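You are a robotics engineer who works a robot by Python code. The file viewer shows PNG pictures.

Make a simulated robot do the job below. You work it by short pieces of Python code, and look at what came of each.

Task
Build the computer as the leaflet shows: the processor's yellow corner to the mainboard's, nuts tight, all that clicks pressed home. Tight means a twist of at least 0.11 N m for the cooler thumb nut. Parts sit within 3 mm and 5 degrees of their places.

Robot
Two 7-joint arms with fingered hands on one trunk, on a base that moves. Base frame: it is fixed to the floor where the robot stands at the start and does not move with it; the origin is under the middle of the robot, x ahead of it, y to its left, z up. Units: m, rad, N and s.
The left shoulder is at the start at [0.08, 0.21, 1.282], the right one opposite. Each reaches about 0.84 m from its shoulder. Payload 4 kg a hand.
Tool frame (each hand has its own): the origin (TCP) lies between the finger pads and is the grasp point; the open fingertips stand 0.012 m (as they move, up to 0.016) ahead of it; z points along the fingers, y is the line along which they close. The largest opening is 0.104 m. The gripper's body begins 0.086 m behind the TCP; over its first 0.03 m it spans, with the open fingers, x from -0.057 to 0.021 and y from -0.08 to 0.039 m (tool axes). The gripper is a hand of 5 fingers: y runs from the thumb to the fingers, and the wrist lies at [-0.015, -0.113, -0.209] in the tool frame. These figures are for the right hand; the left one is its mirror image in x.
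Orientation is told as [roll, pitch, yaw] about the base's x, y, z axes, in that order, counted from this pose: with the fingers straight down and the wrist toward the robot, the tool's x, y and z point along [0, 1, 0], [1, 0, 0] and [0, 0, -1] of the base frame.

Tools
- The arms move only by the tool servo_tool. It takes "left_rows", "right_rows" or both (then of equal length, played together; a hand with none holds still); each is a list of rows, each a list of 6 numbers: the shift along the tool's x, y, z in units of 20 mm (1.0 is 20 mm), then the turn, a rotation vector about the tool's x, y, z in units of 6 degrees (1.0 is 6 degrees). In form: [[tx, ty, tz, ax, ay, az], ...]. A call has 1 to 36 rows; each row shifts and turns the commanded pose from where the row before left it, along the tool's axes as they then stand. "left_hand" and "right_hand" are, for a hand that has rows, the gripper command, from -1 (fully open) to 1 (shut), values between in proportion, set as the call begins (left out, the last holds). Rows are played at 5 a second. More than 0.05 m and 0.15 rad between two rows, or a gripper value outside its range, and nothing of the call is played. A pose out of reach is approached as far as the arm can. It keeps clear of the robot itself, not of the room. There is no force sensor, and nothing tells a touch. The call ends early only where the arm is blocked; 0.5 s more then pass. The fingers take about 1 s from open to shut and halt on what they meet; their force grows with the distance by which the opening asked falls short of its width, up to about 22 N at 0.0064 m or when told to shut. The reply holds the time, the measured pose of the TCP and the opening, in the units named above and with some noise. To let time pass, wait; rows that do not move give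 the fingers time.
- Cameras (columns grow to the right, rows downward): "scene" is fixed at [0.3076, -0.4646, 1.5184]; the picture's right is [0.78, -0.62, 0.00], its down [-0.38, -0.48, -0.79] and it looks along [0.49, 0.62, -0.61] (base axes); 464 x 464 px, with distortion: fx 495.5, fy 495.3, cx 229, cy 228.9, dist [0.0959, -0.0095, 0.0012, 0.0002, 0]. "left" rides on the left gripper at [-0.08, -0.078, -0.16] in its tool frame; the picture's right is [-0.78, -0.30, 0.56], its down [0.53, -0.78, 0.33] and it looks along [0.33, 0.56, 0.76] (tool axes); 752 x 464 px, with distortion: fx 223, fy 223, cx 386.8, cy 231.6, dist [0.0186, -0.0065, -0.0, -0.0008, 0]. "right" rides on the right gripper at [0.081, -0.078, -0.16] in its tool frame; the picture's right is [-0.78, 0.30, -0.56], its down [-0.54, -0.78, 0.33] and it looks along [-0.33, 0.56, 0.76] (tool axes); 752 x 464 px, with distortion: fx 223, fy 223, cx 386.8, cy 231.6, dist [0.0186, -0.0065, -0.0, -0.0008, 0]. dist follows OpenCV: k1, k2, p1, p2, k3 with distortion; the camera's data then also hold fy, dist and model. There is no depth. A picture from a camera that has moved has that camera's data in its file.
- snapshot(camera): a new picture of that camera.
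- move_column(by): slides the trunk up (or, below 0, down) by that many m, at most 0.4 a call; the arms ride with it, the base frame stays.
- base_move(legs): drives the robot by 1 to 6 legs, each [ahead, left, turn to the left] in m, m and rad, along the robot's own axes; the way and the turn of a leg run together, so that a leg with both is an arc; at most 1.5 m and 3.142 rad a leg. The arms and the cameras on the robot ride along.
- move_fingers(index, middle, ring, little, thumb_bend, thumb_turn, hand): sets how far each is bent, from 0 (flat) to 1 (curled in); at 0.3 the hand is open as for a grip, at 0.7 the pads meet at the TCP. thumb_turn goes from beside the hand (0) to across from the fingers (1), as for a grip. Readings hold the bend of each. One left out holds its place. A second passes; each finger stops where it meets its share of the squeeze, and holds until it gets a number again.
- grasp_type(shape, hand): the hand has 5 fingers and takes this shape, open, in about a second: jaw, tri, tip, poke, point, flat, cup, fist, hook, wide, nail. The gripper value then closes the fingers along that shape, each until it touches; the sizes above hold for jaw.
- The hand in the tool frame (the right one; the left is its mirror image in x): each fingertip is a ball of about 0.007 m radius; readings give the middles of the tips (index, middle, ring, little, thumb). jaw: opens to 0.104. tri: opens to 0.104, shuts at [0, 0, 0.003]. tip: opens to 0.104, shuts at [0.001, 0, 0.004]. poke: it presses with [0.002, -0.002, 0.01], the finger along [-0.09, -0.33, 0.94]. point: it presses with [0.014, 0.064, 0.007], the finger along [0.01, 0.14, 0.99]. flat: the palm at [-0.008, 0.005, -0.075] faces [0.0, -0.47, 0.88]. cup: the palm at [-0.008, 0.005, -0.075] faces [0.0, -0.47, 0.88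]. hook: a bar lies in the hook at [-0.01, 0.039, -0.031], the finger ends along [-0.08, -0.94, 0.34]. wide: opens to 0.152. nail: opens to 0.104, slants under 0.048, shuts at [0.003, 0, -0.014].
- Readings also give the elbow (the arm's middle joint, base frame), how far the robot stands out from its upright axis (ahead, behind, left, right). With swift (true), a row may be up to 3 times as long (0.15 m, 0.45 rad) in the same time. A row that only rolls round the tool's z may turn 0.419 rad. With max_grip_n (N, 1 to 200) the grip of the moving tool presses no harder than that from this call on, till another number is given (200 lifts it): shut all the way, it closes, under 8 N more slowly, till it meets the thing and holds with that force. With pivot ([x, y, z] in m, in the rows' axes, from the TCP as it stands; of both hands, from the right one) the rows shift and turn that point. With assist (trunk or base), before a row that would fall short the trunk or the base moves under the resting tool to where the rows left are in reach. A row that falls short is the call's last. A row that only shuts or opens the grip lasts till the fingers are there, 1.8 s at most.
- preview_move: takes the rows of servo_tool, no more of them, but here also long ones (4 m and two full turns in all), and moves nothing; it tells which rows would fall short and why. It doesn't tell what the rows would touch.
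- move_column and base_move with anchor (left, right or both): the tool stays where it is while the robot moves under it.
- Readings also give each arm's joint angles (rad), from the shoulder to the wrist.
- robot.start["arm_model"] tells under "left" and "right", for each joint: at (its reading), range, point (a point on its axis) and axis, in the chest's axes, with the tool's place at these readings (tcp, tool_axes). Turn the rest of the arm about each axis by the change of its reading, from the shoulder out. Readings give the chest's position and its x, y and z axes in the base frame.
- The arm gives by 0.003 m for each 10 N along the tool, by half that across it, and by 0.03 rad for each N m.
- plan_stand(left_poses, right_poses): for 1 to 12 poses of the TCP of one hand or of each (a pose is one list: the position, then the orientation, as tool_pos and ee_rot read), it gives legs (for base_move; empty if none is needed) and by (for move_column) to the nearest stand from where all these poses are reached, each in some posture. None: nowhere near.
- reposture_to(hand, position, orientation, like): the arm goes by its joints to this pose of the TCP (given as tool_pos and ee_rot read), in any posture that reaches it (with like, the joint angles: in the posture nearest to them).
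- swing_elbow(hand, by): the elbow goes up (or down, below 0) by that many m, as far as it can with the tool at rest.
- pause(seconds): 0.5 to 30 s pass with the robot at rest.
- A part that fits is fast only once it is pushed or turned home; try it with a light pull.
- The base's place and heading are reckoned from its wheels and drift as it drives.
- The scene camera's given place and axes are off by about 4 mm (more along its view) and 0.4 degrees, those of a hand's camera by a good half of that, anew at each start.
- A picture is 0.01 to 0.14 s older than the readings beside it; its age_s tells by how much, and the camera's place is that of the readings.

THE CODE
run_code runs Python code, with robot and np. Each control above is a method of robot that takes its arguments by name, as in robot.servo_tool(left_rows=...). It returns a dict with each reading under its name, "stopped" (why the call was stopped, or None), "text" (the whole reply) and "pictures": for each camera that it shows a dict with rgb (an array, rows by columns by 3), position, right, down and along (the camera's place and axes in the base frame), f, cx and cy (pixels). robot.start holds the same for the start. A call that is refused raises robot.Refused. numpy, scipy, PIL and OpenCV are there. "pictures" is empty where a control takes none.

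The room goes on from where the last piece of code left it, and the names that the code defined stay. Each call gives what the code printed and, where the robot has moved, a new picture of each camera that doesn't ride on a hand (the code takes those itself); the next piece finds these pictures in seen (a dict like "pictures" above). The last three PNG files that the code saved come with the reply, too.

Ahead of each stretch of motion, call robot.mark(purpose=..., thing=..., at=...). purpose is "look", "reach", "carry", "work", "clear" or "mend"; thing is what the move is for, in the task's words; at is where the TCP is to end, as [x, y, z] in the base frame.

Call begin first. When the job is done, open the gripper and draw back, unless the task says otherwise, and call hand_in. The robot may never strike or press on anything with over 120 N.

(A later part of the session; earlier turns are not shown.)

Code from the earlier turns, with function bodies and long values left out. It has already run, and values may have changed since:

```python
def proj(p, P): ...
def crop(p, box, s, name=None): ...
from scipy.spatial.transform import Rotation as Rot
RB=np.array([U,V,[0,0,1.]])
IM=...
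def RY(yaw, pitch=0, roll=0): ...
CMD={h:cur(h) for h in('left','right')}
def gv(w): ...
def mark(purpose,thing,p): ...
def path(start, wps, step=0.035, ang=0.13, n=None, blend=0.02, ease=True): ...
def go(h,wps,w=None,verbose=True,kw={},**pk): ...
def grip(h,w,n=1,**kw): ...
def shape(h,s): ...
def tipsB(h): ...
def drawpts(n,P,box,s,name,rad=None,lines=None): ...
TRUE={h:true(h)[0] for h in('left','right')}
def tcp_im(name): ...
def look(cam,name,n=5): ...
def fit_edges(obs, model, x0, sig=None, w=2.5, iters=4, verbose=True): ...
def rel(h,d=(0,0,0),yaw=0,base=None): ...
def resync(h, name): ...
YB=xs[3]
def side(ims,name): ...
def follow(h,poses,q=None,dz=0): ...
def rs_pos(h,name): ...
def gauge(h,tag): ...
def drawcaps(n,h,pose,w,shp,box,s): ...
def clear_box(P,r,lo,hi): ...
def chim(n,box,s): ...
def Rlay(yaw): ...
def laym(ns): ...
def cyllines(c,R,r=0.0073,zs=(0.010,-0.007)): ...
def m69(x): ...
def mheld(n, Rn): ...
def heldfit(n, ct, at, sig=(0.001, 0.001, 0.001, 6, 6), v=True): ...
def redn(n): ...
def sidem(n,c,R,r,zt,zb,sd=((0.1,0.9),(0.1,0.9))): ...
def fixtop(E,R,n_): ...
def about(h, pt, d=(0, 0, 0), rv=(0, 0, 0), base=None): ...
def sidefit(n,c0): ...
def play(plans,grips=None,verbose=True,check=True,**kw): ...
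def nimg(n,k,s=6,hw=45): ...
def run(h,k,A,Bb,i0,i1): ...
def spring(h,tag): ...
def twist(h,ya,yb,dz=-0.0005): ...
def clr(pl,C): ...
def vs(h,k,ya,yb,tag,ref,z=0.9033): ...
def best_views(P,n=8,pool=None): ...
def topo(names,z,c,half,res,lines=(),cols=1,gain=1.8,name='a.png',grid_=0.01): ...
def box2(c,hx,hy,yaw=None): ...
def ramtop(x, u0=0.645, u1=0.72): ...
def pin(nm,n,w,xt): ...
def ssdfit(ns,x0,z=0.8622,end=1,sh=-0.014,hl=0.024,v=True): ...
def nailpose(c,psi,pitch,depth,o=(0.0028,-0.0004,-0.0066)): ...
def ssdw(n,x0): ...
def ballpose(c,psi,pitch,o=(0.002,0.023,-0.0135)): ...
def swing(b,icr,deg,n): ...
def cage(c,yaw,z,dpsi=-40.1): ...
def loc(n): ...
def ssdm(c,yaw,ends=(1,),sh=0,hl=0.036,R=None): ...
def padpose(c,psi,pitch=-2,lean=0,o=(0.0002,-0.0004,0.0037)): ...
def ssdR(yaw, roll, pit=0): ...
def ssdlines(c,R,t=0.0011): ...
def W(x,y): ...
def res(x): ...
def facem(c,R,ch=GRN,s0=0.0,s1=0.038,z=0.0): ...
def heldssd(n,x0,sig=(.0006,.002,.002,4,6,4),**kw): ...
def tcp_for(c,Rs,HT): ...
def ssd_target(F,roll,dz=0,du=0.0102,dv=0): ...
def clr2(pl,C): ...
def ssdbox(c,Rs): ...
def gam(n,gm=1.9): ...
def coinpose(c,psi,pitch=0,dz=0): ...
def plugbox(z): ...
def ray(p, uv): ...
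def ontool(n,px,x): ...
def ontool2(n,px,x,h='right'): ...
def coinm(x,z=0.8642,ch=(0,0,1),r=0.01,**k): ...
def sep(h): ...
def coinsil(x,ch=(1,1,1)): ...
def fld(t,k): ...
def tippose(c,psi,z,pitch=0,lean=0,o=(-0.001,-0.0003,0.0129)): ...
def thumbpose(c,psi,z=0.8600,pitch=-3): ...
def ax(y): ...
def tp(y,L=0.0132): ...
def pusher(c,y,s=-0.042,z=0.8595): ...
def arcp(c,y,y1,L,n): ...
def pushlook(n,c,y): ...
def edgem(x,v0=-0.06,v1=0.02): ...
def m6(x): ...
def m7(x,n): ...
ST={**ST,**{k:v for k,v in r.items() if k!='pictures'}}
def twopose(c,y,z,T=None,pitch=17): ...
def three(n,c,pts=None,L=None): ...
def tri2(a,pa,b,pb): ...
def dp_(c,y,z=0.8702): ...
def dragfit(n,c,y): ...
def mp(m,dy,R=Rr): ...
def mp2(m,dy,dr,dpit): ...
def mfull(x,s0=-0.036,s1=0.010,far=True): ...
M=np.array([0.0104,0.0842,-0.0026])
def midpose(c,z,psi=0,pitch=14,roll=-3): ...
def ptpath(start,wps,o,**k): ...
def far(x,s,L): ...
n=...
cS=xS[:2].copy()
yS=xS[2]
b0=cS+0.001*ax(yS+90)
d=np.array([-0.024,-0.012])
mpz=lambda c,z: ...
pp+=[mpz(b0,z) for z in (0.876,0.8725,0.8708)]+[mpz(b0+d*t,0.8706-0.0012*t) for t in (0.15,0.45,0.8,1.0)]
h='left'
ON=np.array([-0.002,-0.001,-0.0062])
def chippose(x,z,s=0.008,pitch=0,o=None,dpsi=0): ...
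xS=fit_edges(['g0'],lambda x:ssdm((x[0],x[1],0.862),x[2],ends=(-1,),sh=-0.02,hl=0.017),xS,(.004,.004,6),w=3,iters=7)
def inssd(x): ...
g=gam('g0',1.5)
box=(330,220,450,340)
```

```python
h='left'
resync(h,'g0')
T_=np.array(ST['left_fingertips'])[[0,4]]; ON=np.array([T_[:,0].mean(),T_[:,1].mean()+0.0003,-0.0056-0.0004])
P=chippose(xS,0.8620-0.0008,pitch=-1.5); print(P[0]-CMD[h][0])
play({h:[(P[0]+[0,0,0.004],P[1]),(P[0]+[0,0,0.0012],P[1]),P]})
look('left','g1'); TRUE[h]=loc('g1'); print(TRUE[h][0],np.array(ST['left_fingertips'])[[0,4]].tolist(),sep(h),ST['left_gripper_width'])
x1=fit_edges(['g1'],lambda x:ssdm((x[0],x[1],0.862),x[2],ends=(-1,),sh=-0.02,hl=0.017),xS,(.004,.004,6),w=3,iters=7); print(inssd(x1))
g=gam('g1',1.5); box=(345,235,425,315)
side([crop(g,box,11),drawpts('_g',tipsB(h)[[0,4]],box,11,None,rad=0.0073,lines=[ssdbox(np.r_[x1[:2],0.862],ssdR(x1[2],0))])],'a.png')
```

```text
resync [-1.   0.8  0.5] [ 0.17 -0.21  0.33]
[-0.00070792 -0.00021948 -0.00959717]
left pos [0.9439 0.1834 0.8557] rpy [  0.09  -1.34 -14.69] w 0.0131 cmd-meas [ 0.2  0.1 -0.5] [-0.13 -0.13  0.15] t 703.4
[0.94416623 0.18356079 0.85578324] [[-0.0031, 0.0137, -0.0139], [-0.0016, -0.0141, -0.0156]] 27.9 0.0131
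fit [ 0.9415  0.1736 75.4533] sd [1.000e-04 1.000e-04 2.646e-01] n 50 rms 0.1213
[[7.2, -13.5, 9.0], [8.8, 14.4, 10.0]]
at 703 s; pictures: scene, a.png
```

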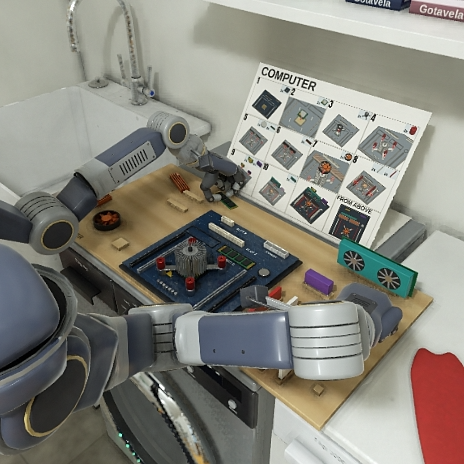

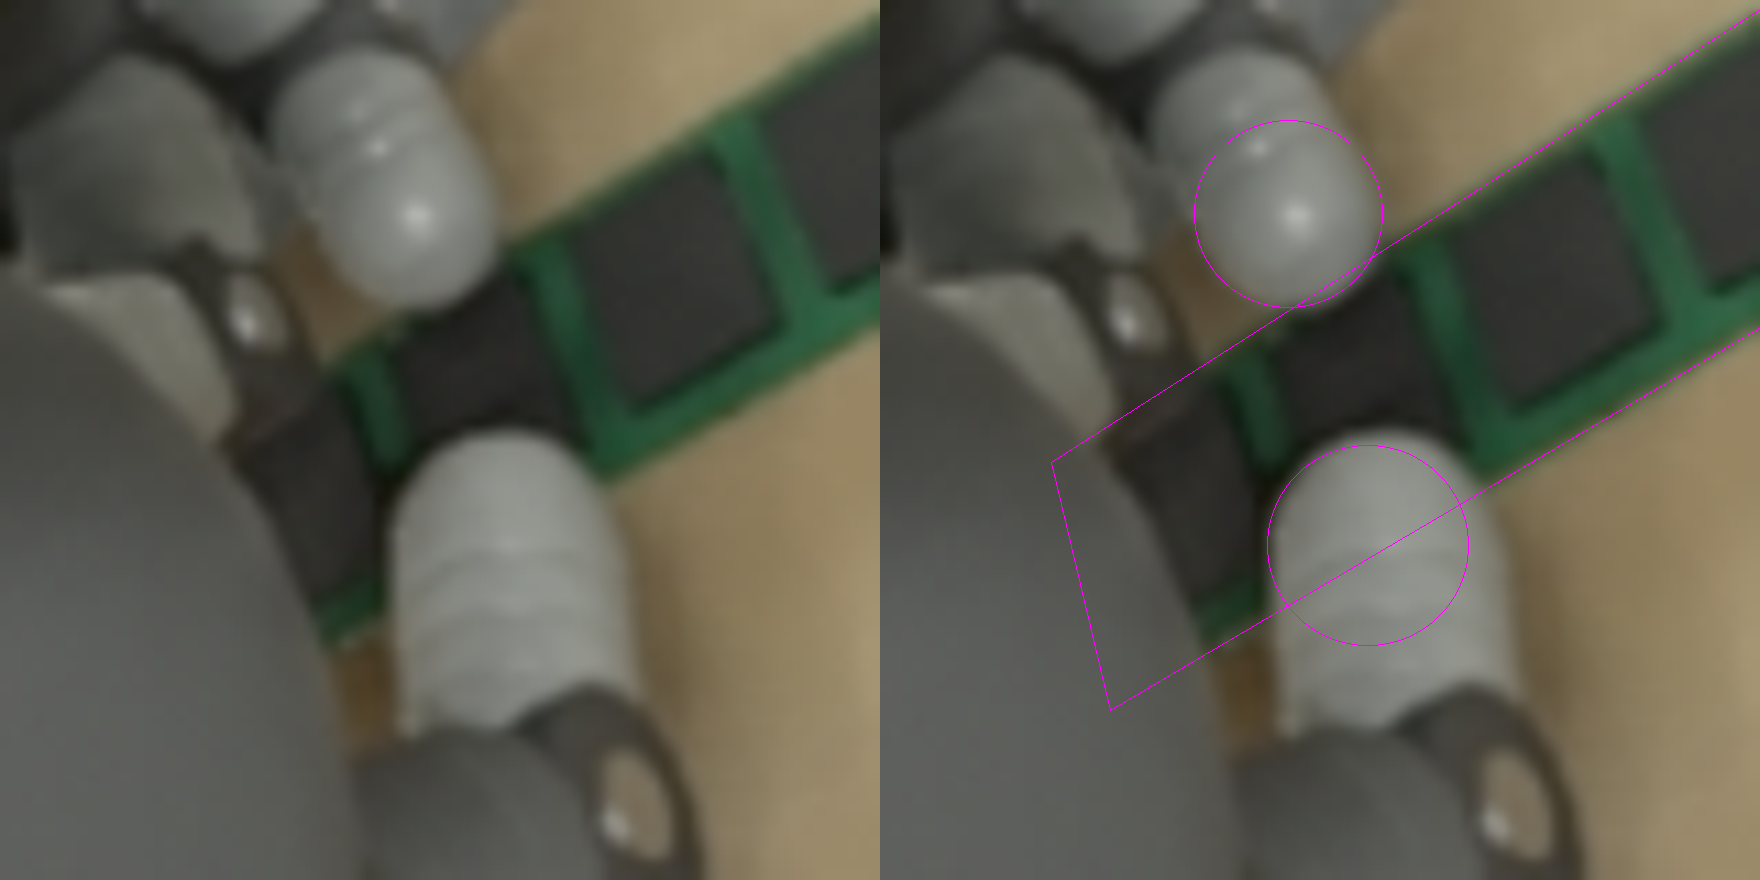

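```python
h='left'
grip(h,0,max_grip_n=5)
look('left','g2'); TRUE[h]=loc('g2'); print(TRUE[h][0],np.array(ST['left_fingertips'])[[0,4]].tolist(),sep(h),ST['left_gripper_width'])
x1=fit_edges(['g2'],lambda x:ssdm((x[0],x[1],0.862),x[2],ends=(-1,),sh=-0.02,hl=0.017),x1,(.004,.004,6),w=3,iters=7); print(inssd(x1))
g=gam('g2',1.5); box=(345,235,425,315)
side([crop(g,box,11),drawpts('_g',tipsB(h)[[0,4]],box,11,None,rad=0.0073,lines=[ssdbox(np.r_[x1[:2],0.862],ssdR(x1[2],0))])],'a.png')
```

```text
left pos [0.9435 0.1831 0.8554] rpy [  0.08  -1.2  -14.76] w 0.0125 cmd-meas [ 0.6  0.4 -0.2] [-0.16 -0.27  0.22] t 704.3
[0.94370006 0.18332485 0.85548772] [[-0.0034, 0.0124, -0.014], [-0.0026, -0.014, -0.0151]] 26.4 0.0125
fit [ 0.9404  0.1732 75.1568] sd [1.000e-04 1.000e-04 2.612e-01] n 50 rms 0.1182
[[7.2, -12.7, 8.7], [8.0, 13.7, 9.3]]
at 704 s; pictures: scene, a.png
```

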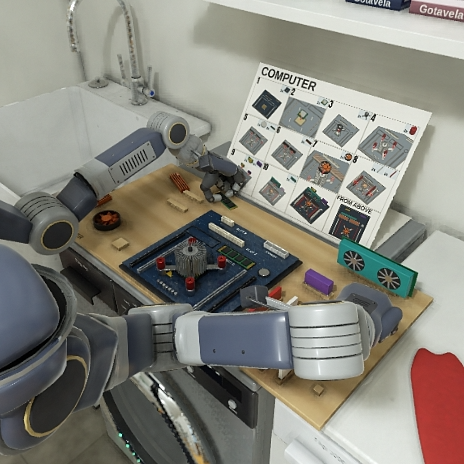

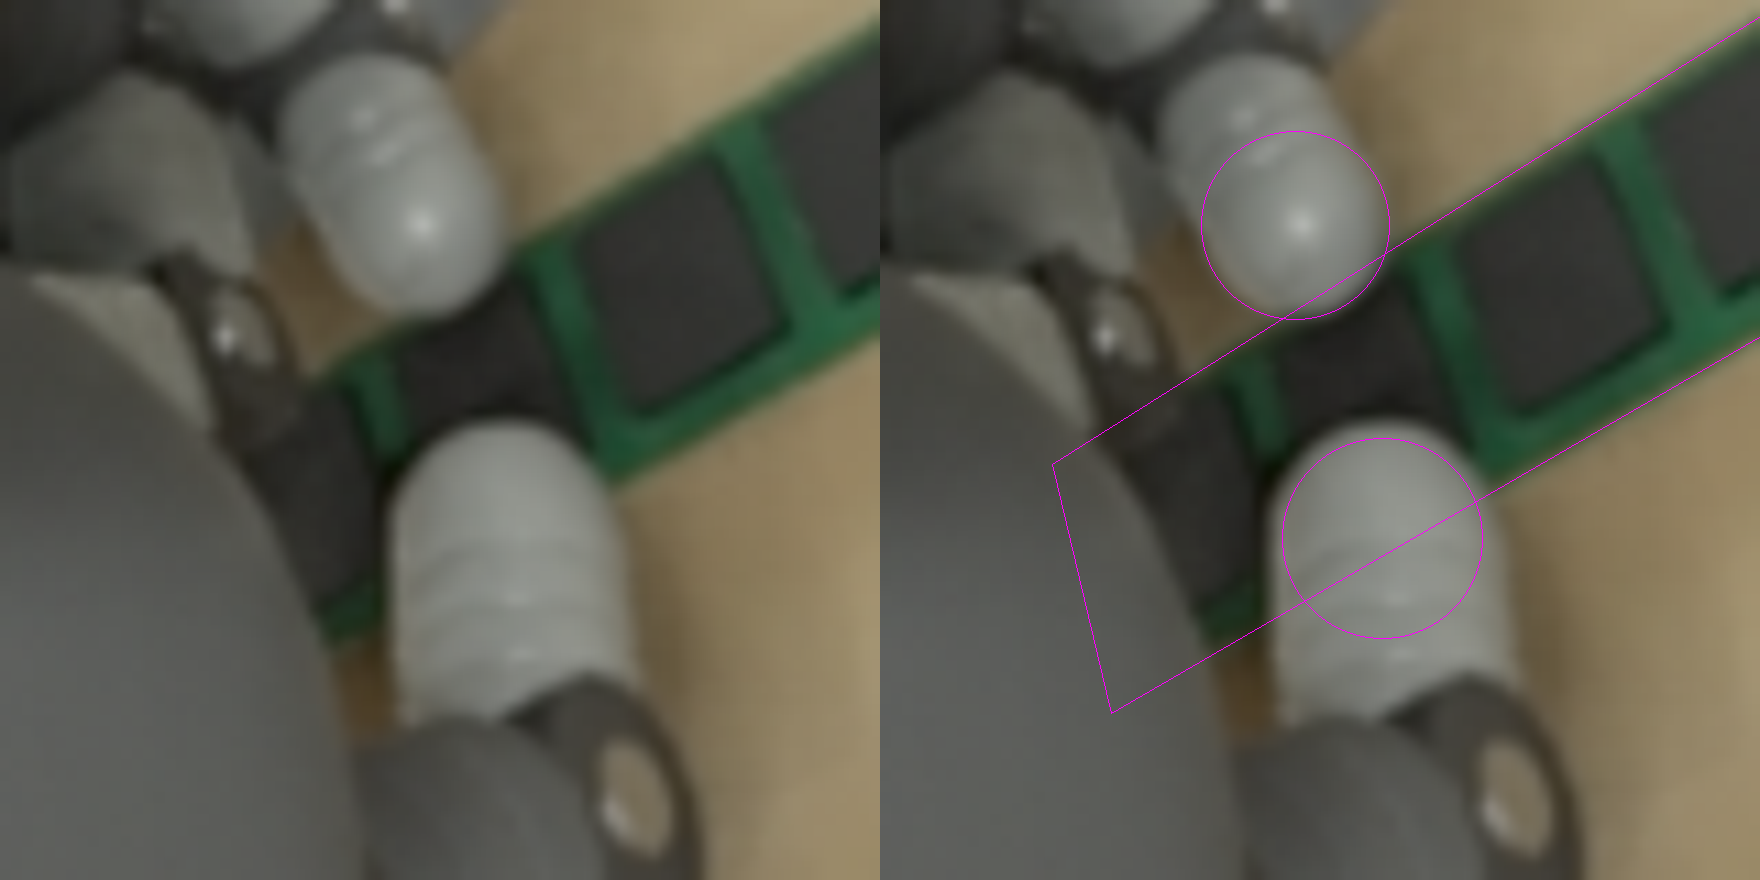

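```python
h='left'
mark('carry','SSD',(0.794,0.108,0.872))
play({h:[rel(h,(0,0,z)) for z in (0.0007,0.0018,0.0037,0.0062)]})
look('left','g3'); TRUE[h]=loc('g3'); print(TRUE[h][0],np.array(ST['left_fingertips'])[[0,4]].tolist(),sep(h),ST['left_gripper_width'])
box=(335,220,455,330)
side([crop(gam('g2',1.5),box,7),crop(gam('g3',1.5),box,7)],'a.png')
```

```text
left pos [0.9447 0.1834 0.8618] rpy [  0.11  -1.2  -14.78] w 0.0124 cmd-meas [-0.6  0.1 -0.4] [-0.18 -0.27  0.24] t 705.6
[0.94432058 0.18319074 0.86113147] [[-0.0034, 0.0124, -0.014], [-0.0026, -0.014, -0.0151]] 26.4 0.0124
at 706 s; pictures: scene, a.png
```

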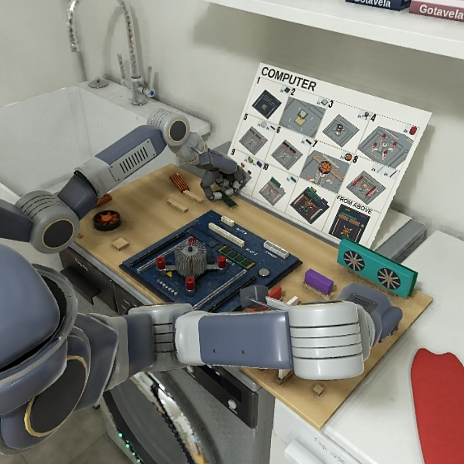

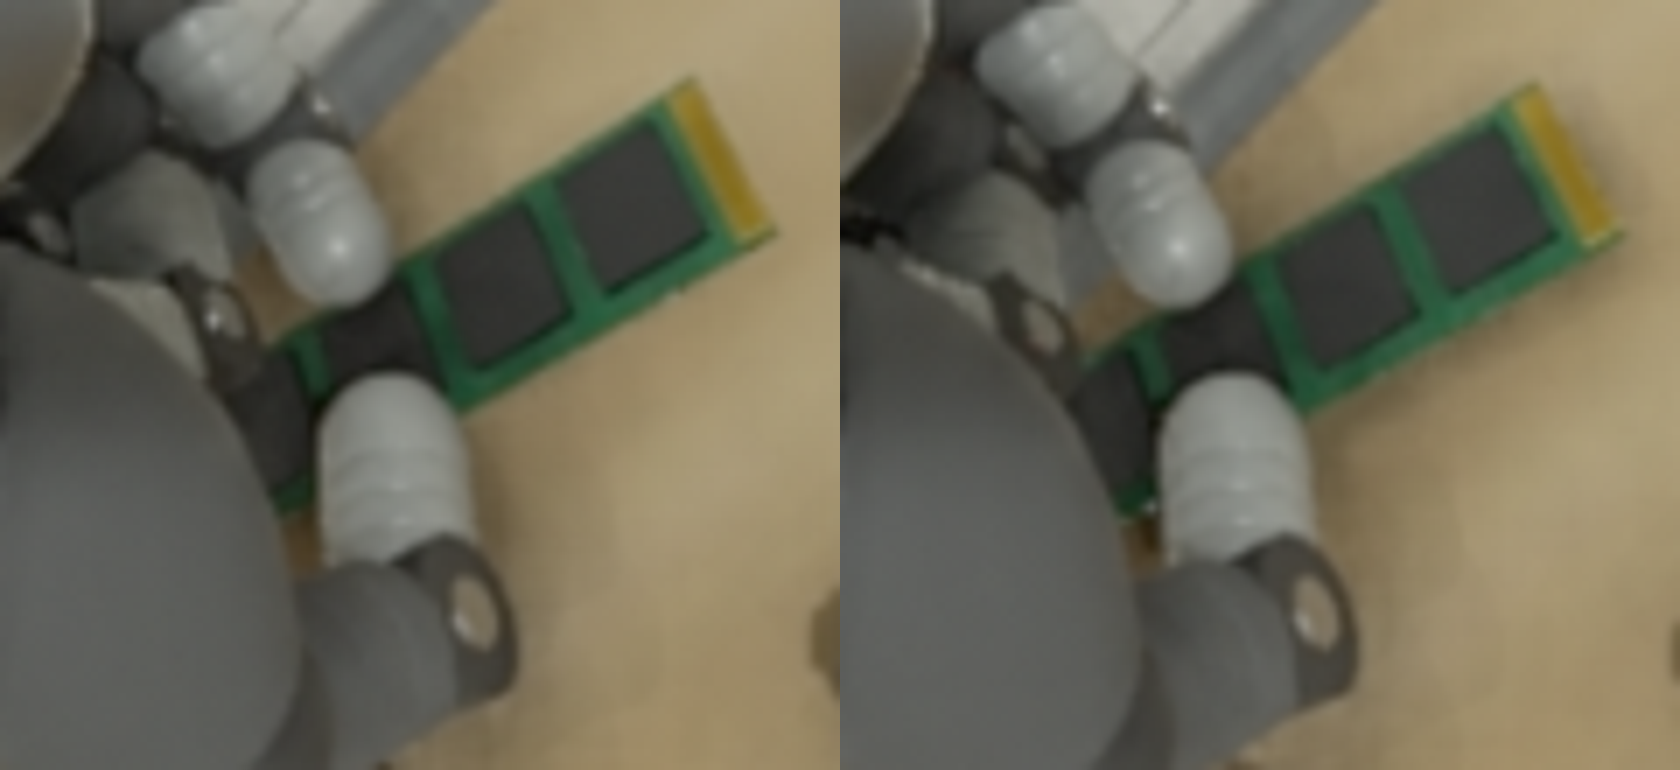

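```python
p,R=tcp_im('g2'); HT=(R.T@(np.r_[x1[:2],0.862]-p),R.T@ssdR(x1[2],0)); print(HT)
F1=np.array([0.7938,0.1001,0.8767])
bv=best_views(F1,40); print([(b[1],b[2]) for b in bv][:24])
ns=[b[1] for b in bv if abs(b[2][0])<0.7 and abs(b[2][1])<0.7][:5]+['c1l']
topo(ns,0.8782,F1[:2],(0.02,0.05),0.00012,lines=[box2(np.r_[F1[:2],0.8782],0.0115,0.0405),box2(np.r_[F1[:2],0.8782],0.0135,0.0425)],cols=2,gain=1.9,grid_=0.05)
```

```text
(array([-0.01061918, -0.00050535, -0.0065393 ]), array([[ 9.99998769e-01,  7.78709203e-04,  1.36210918e-03],
       [ 7.48841419e-04, -9.99762238e-01,  2.17923484e-02],
       [ 1.37875523e-03, -2.17913016e-02, -9.99761591e-01]]))
[('L32', [-0.26, 0.05]), ('L31', [-0.25, 0.05]), ('f13', [-0.72, 0.56]), ('f14', [-0.65, 0.52]), ('s2c', [0.81, 0.18]), ('s2b', [0.78, 0.19]), ('s2a', [0.75, 0.17]), ('s2e', [0.46, 0.07]), ('s2d', [0.5, 0.22]), ('NR13b', [0.27, 0.15]), ('NR12b', [0.26, 0.15]), ('f15', [-0.1, -0.04]), ('R60', [0.43, 0.02]), ('g6', [0.43, 0.02]), ('g5', [0.44, 0.01]), ('g4', [0.54, -0.02]), ('L30', [-0.18, 0.03]), ('L22', [-0.18, 0.03]), ('NL10a', [0.25, 0.52]), ('FL8b', [0.24, -0.27]), ('FL9b', [0.24, -0.26]), ('FL5b', [0.24, -0.27]), ('FL7b', [0.24, -0.26]), ('NL11a', [0.24, 0.52])]
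at 706 s; pictures: a.png
```

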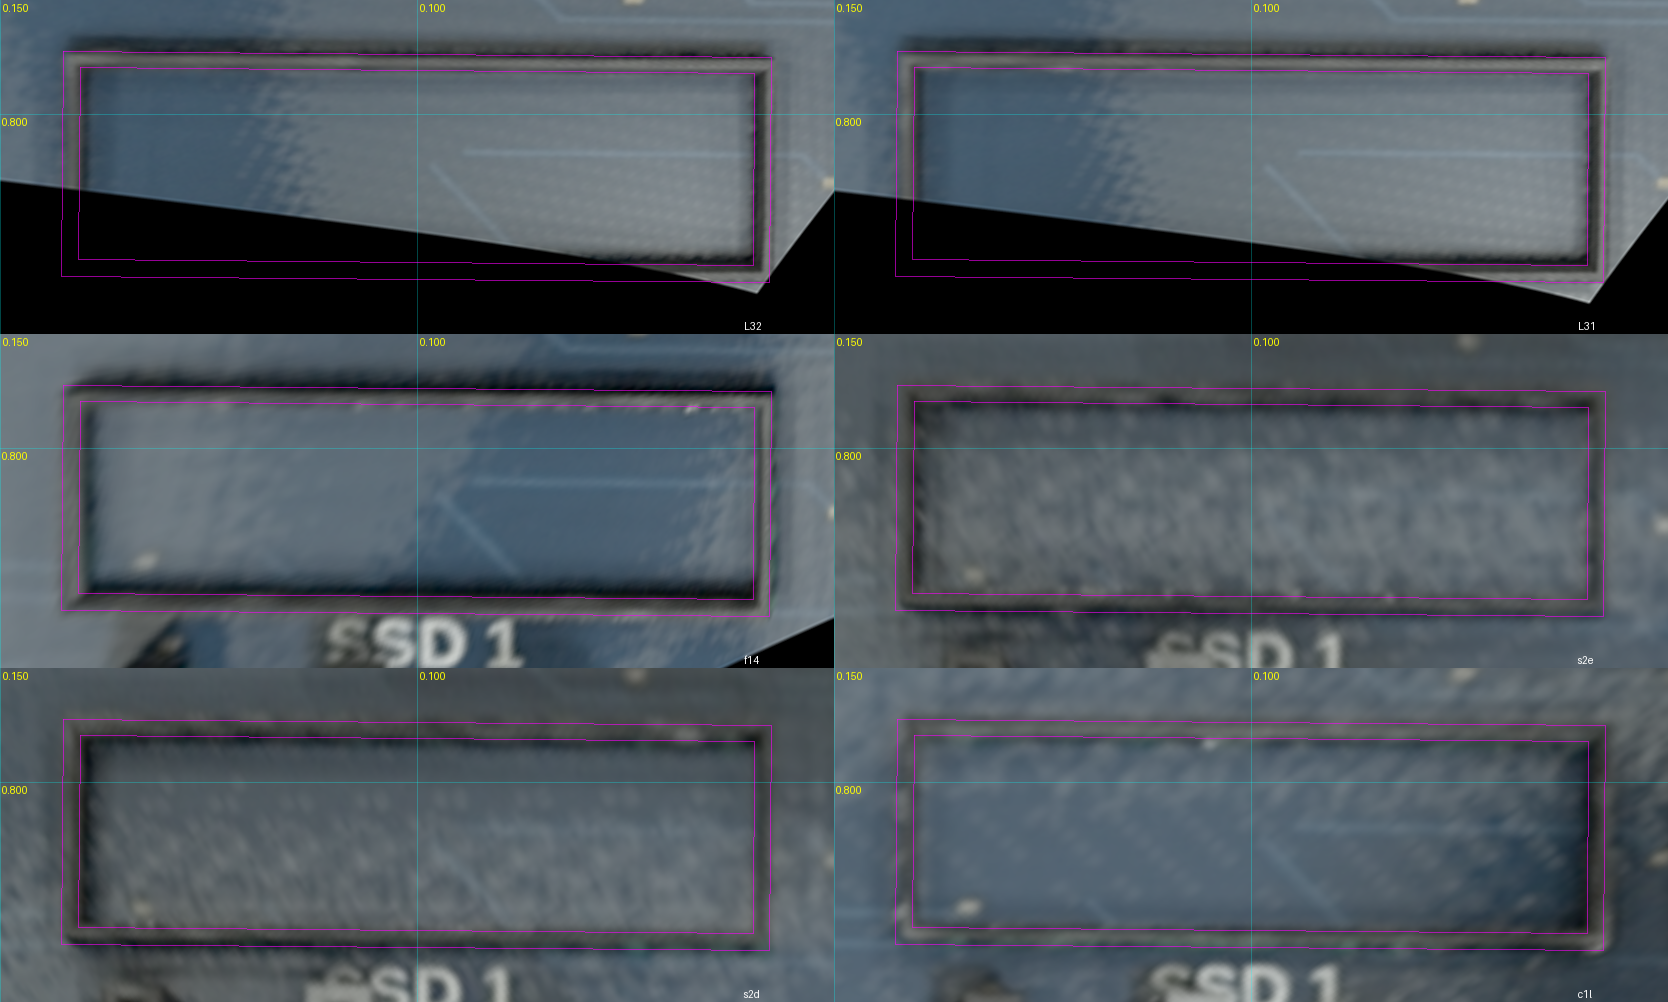

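```python
h='left'
F1=np.array([0.7939,0.0999,0.8767])
def s1(dz,du=0,dv=0,roll=0): return tcp_for(F1+[du,dv,0.001+dz],ssdR(90+YB,roll),HT)
T=s1(0.006); p0=CMD[h][0]
pp=path(CMD[h],[((p0[0]-0.004,p0[1],0.893),CMD[h][1]),((T[0][0]+0.006,T[0][1]+0.003,0.897),T[1]),T],step=0.022,blend=0.008)
print(len(pp),[np.round(p,3).tolist() for p,_ in pp],follow(h,pp))
play({h:pp})
look('left','g4_'); TRUE[h]=loc('g4_'); print(TRUE[h][0],np.array(ST['left_fingertips'])[[0,4]].tolist(),sep(h),ST['left_gripper_width'],RB@np.array(ST['left_elbow']))
p,R=TRUE[h]; c=p+R@HT[0]; Rs=R@HT[1]
g=gam('g4_',1.8); box=(345,210,475,320)
side([crop(g,box,7),drawpts('_g',None,box,7,None,lines=[ssdbox(c,Rs),box2(np.r_[F1[:2],0.8782],0.0115,0.0405)])],'a.png')
```

```text
12 [[0.943, 0.184, 0.869], [0.941, 0.184, 0.884], [0.93, 0.178, 0.893], [0.912, 0.169, 0.894], [0.893, 0.16, 0.894], [0.875, 0.151, 0.895], [0.857, 0.142, 0.895], [0.839, 0.133, 0.896], [0.82, 0.123, 0.896], [0.803, 0.114, 0.896], [0.797, 0.112, 0.884], [0.795, 0.111, 0.877]] ('............', array([-0.15,  0.58, -0.21,  1.59, -0.1 , -1.53,  0.33]), array([0.4574, 0.2224, 0.902 ]))
left pos [0.7953 0.1105 0.8787] rpy [-0.2  -1.26 -0.77] w 0.0125 cmd-meas [-0.6  0.  -1.5] [0.28 0.01 0.32] t 709.2
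[0.79510331 0.1105151  0.87792631] [[-0.0034, 0.0124, -0.014], [-0.0026, -0.014, -0.0151]] 26.4 0.0125 [0.45740437 0.22240606 0.8992    ]
at 709 s; pictures: scene, a.png
```

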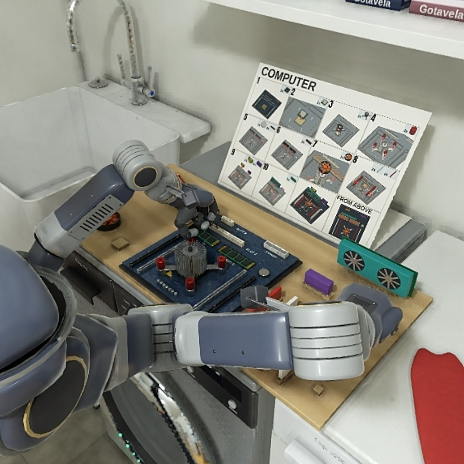

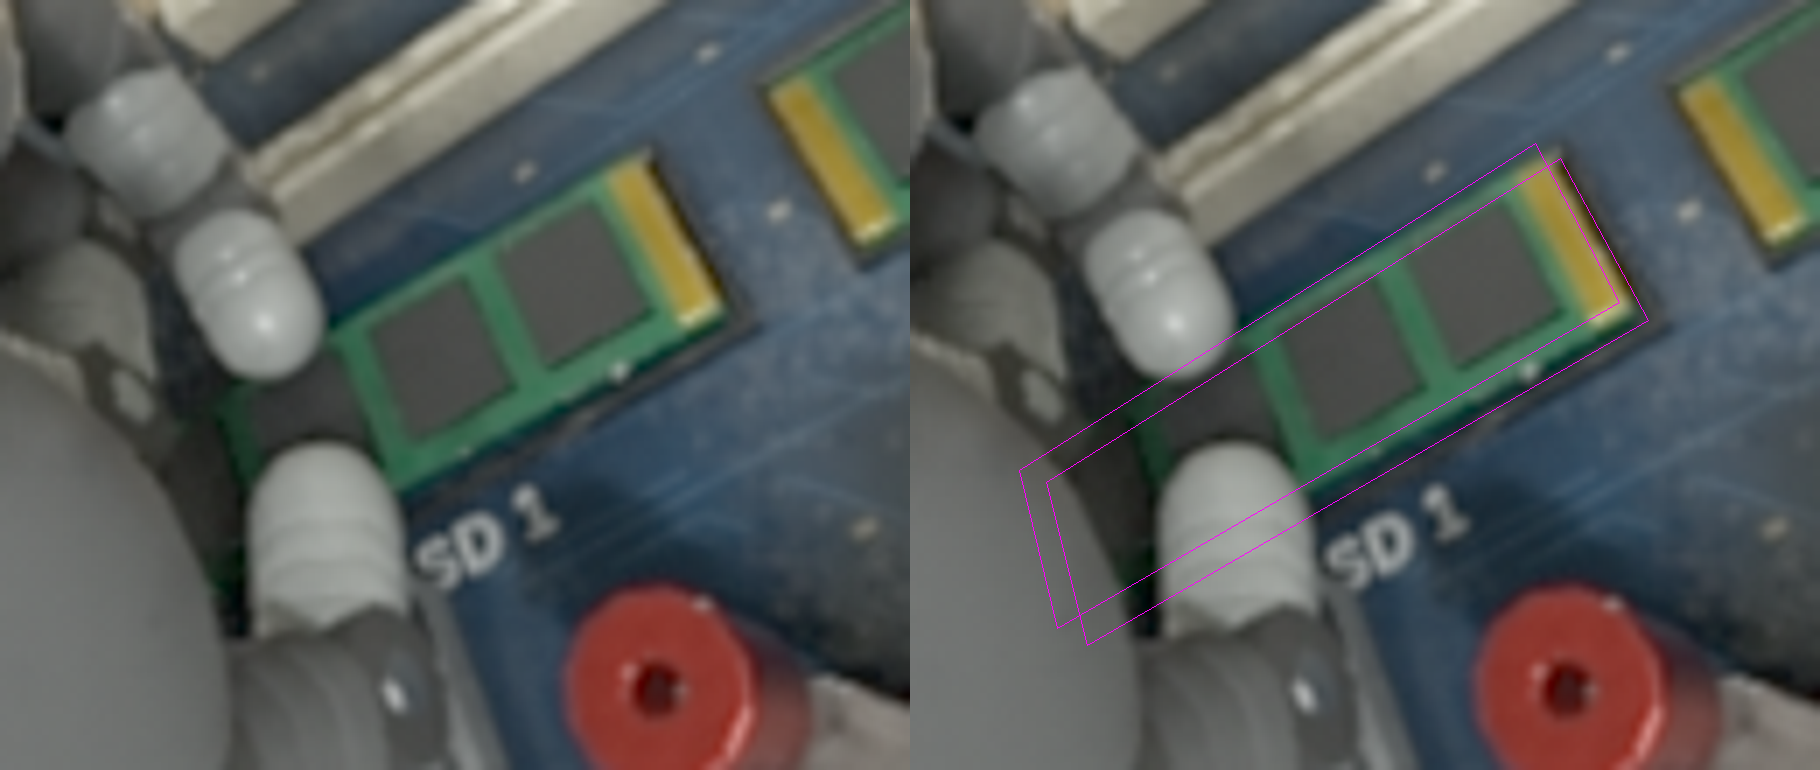

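```python
h='left'
def heldflat(n,HT,x0=None):
    p,R=tcp_im(n); c=p+R@HT[0]; Rs=R@HT[1]; piv=c+Rs@np.array([0.0076,0,0.001])
    def pose(x):
        Q=Rs@Rot.from_euler('ZY',[x[3],x[4]],degrees=True).as_matrix(); return piv+Rs@np.array(x[:3])-Q@np.array([0.0076,0,0.001]),Q
    def m(x):
        c_,Q=pose(x); ex,ey=Q[:,0],Q[:,1]; GR=(-1,1.0,-0.3)
        return [(c_-ey*0.011-ex*0.033,c_-ey*0.011-ex*0.002,GR,-ey),(c_+ey*0.011-ex*0.033,c_+ey*0.011+ex*0.000,(0,1,0),ey),(c_-ex*0.0397-ey*0.009,c_-ex*0.0397+ey*0.009,(1,0,-0.3),-ex)]
    x=fit_edges([n],m,np.zeros(5) if x0 is None else x0,(.0005,.0003,.0002,1.0,6),w=3,iters=7)
    c_,Q=pose(x); print('centre',np.round(c_,4),'ends',np.round([c_-Q[:,0]*.04,c_+Q[:,0]*.04],4).tolist(),'yaw',np.degrees(np.arctan2(Q[1,0],Q[0,0])))
    return x,c_,Q
xh,c_,Q=heldflat('g4_',HT,np.array([0,0,0,0,-4.]))
g=gam('g4_',1.8); box=(345,210,475,320)
side([drawpts('_g',None,box,7,None,lines=[ssdbox(c_,Q)]),drawpts('_g',None,box,7,None,lines=[box2(np.r_[F1[:2],0.8782],0.0115,0.0405),box2(np.r_[F1[:2],0.8782],0.0135,0.0425)])],'a.png')
look('right','g4r'); look('scene','g4s')
q=proj(IM['g4r'],F1)[0].astype(int); a=crop(gam('g4r',1.7),(q[0]-35,q[1]-30,q[0]+35,q[1]+30),11)
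q=proj(IM['g4s'],F1)[0].astype(int); side([a,crop(gam('g4s',1.7),(q[0]-35,q[1]-30,q[0]+35,q[1]+30),11)],'b.png')
```

```text
fit [-4.0000e-04  4.0000e-04 -1.0000e-04  6.0320e-01 -5.9287e+00] sd [1.0000e-04 2.0000e-04 2.0000e-04 6.3280e-01 1.6013e+00] n 31 rms 0.1908
centre [0.794  0.0997 0.8836] ends [[0.7938, 0.0599, 0.8797], [0.7942, 0.1395, 0.8876]] yaw 89.69179830683207
at 709 s; pictures: a.png, b.png
```

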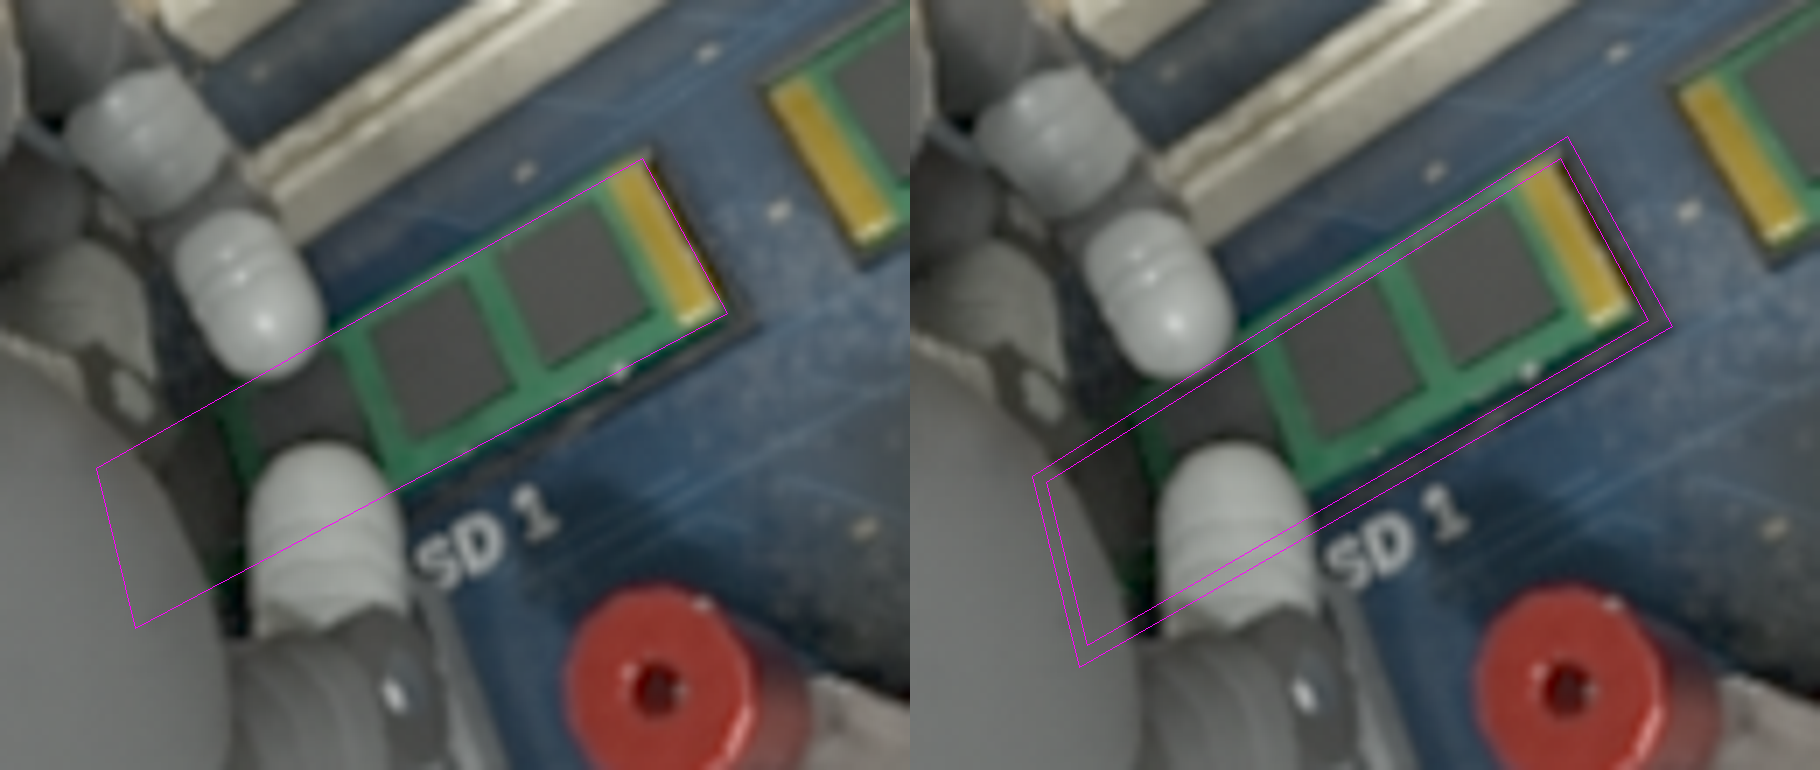

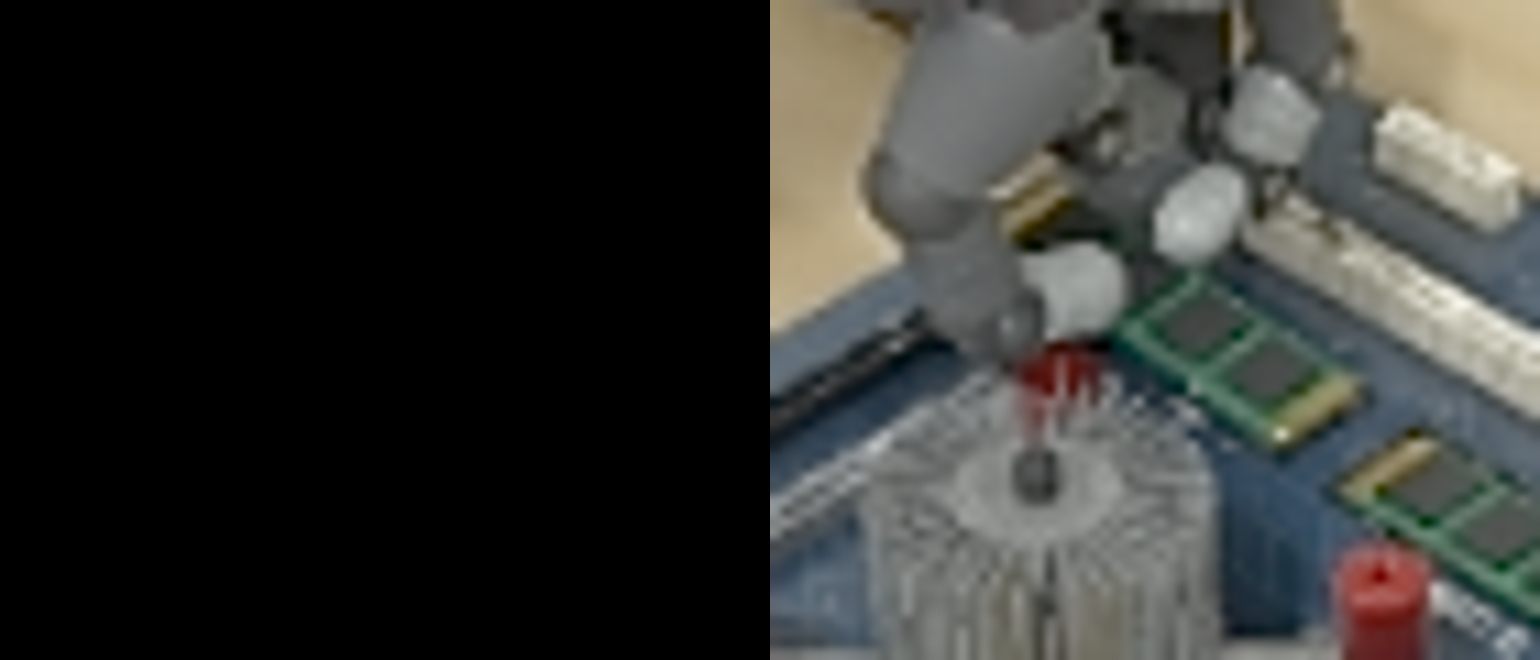

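```python
h='left'
rs_pos(h,'g4_')
play({h:[rel(h,(-0.0001,0.0004,-0.0015)),rel(h,(-0.0001,0.0004,-0.004)),rel(h,(-0.0001,0.0003,-0.0058))]})
look('left','g5_'); TRUE[h]=loc('g5_'); print(TRUE[h][0],np.array(ST['left_fingertips'])[[0,4]].tolist(),sep(h))
xh,c_,Q=heldflat('g5_',HT,xh*[1,1,1,1,0.2])
g=gam('g5_',1.8); box=(345,210,475,320)
side([crop(g,box,7),drawpts('_g',None,box,7,None,lines=[box2(np.r_[F1[:2],0.8782],0.0115,0.0405),box2(np.r_[F1[:2],0.8782],0.0135,0.0425)])],'a.png')
```

```text
resync [ 0.5 -0.   0.7]
left pos [0.7962 0.1105 0.8768] rpy [-0.26 -1.94 -0.87] w 0.0126 cmd-meas [-1.1  0.3 -4.7] [0.35 0.69 0.42] t 710.0
[0.7959482  0.11058565 0.87702823] [[-0.0032, 0.0124, -0.0151], [-0.0026, -0.014, -0.0151]] 26.4
fit [-7.0000e-04 -4.0000e-04  1.0000e-04  1.1210e+00 -2.8944e+00] sd [1.0000e-04 2.0000e-04 2.0000e-04 6.2440e-01 1.2659e+00] n 28 rms 0.1747
centre [0.7956 0.0994 0.8833] ends [[0.7958, 0.0594, 0.8816], [0.7955, 0.1394, 0.8851]] yaw 90.21775922559108
at 710 s; pictures: scene, a.png
```

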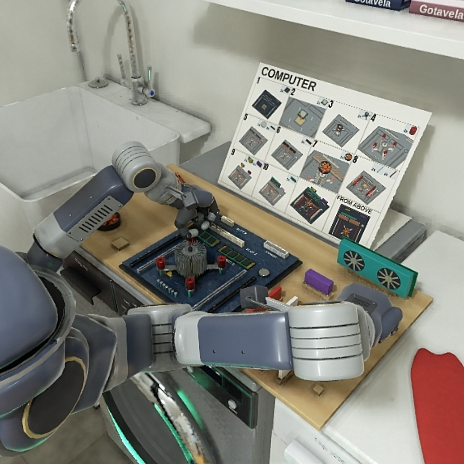

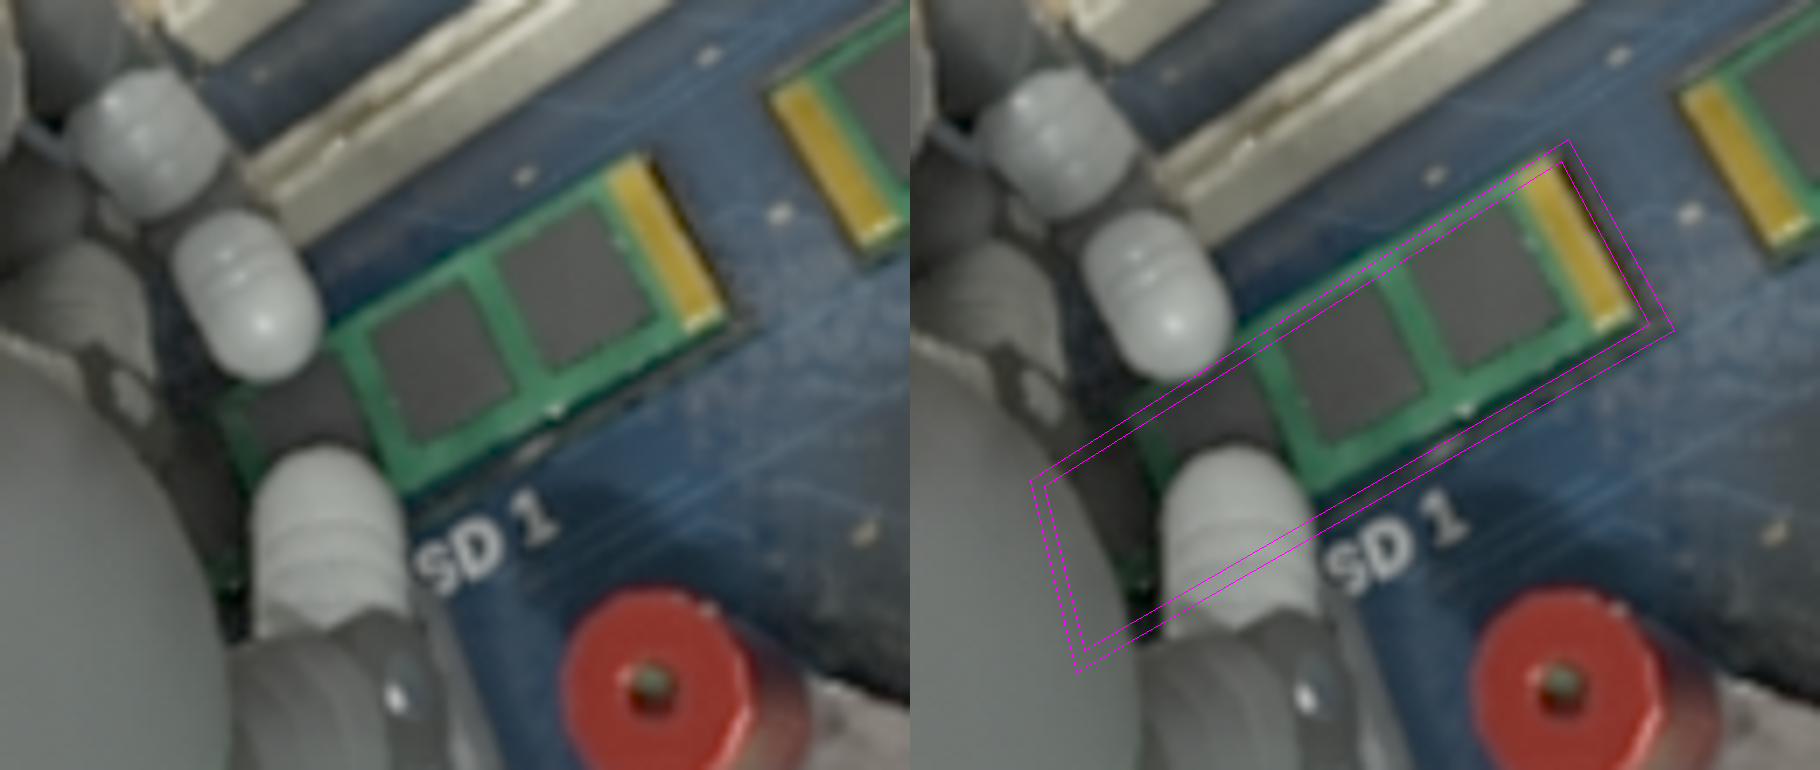

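```python
h='left'
play({h:[rel(h,(0,-0.0001,0.0052))]})
look('left','g6_'); TRUE[h]=loc('g6_'); print(TRUE[h][0],np.array(ST['left_fingertips'])[[0,4]].tolist(),sep(h))
xh,c_,Q=heldflat('g6_',HT,np.array([-4e-4,0,0,0.7,-5.]))
g=gam('g6_',1.8); box=(345,210,475,320)
side([crop(g,box,7),drawpts('_g',None,box,7,None,lines=[box2(np.r_[F1[:2],0.8782],0.0115,0.0405),box2(np.r_[F1[:2],0.8782],0.0135,0.0425)])],'a.png')
```

```text
left pos [0.7954 0.1109 0.8778] rpy [-0.25 -1.48 -0.8 ] w 0.0115 cmd-meas [-0.4 -0.2 -0.5] [0.33 0.23 0.35] t 710.5
[0.79537986 0.11058212 0.87772834] [[-0.0032, 0.0126, -0.0141], [-0.0026, -0.014, -0.0151]] 26.6
fit [-4.0000e-04  6.0000e-04 -1.0000e-04  1.4450e+00 -5.1867e+00] sd [1.0000e-04 2.0000e-04 2.0000e-04 6.4250e-01 1.6001e+00] n 31 rms 0.1887
centre [0.7941 0.0997 0.8835] ends [[0.7945, 0.0599, 0.8801], [0.7937, 0.1396, 0.8869]] yaw 90.53303282452113
at 711 s; pictures: scene, a.png
```

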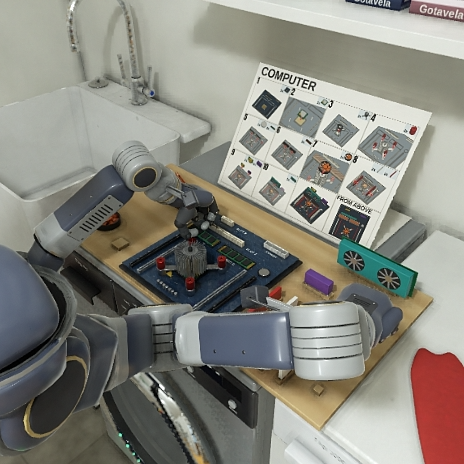

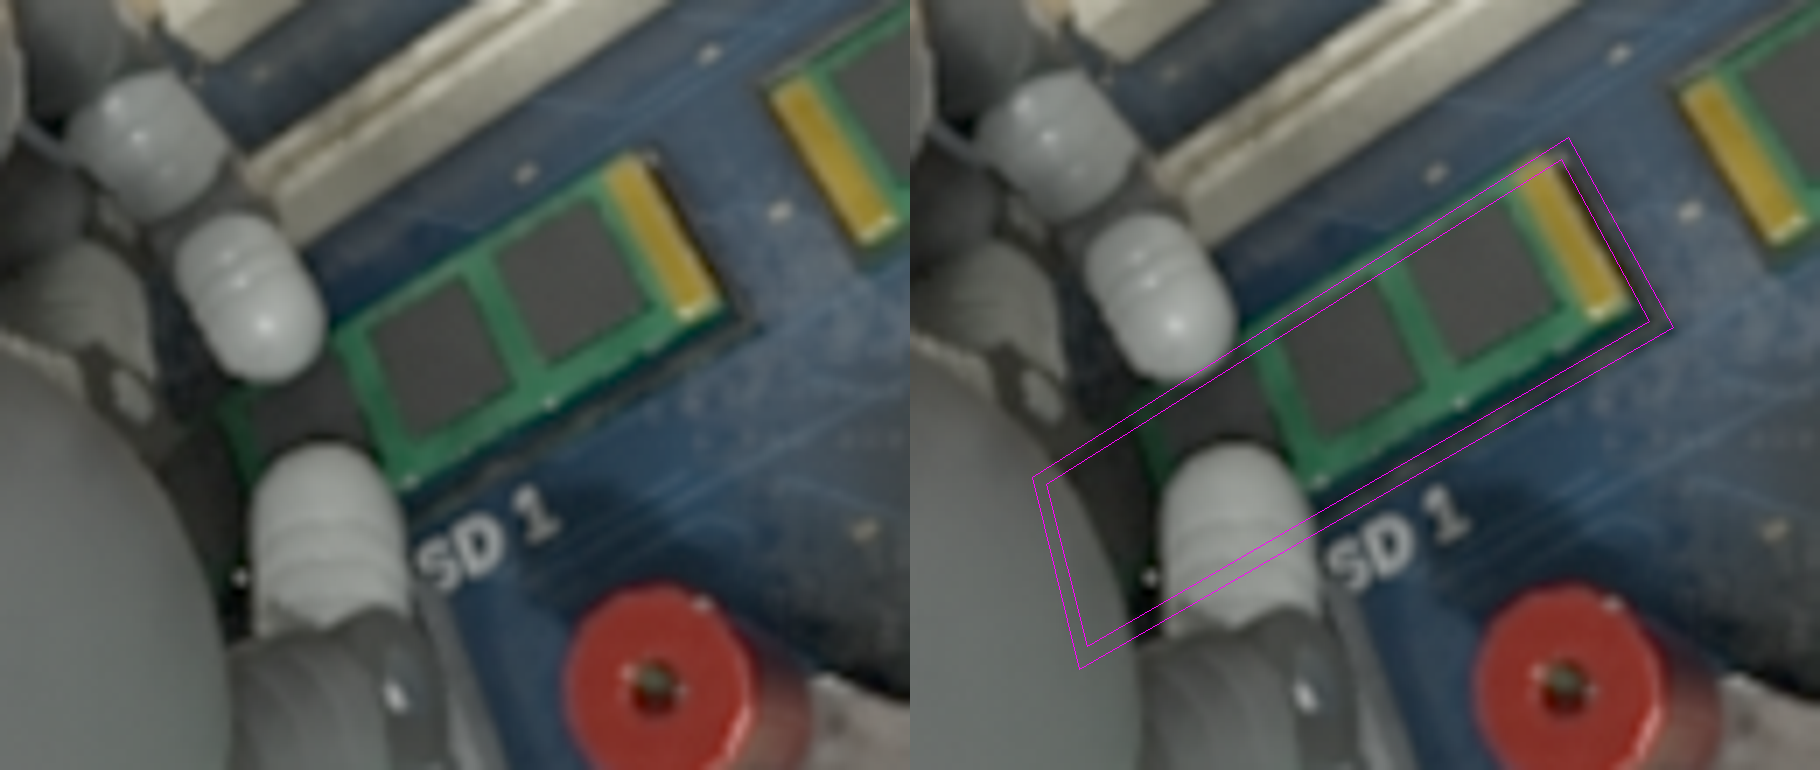

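```python
h='left'
play({h:[about(h,(0,-0.003,0.0075),d=(-0.0001,0.0002,0.0003),rv=(1.6,0,-0.8)),about(h,(0,-0.003,0.0075),d=(-0.0001,0.0001,0.0003),rv=(3.4,0,-0.8))]})
look('left','g7_'); TRUE[h]=loc('g7_'); xh,c_,Q=heldflat('g7_',HT,np.array([-4e-4,0,0,1.2,-5.]))
play({h:[CMD[h],rel(h,(0,0,0.0008))]},{h:gv(0.019)})
look('left','g8_'); TRUE[h]=loc('g8_'); print(TRUE[h][0],sep(h))
box=(345,210,475,320)
side([crop(gam('g7_',1.8),box,7),crop(gam('g8_',1.8),box,7)],'a.png')
topo(['g8_'],0.8778,F1[:2],(0.02,0.05),0.0001,lines=[box2(np.r_[F1[:2],0.8782],0.0115,0.0405),box2(np.r_[F1[:2],0.8782],0.0135,0.0425)],gain=1.9,grid_=0.05,name='b.png')
```

```text
left pos [0.7952 0.1116 0.8786] rpy [ 3.2  -1.05 -1.33] w 0.0115 cmd-meas [-0.2 -0.3 -0.8] [ 0.28 -0.15  0.01] t 711.2
fit [-7.0000e-04  5.0000e-04 -0.0000e+00  1.0652e+00  6.3260e-01] sd [2.0000e-04 2.0000e-04 2.0000e-04 6.0690e-01 1.3909e+00] n 44 rms 0.3108
centre [0.7935 0.0998 0.8844] ends [[0.7933, 0.0599, 0.8827], [0.7937, 0.1398, 0.8861]] yaw 89.71365908299916
left pos [0.7952 0.1112 0.8782] rpy [ 3.12 -0.94 -1.27] w 0.0186 cmd-meas [-0.3  0.1  0.4] [ 0.35 -0.26 -0.06] t 712.6
[0.79522861 0.1113665  0.87814436] 33.4
at 713 s; pictures: scene, a.png, b.png
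```

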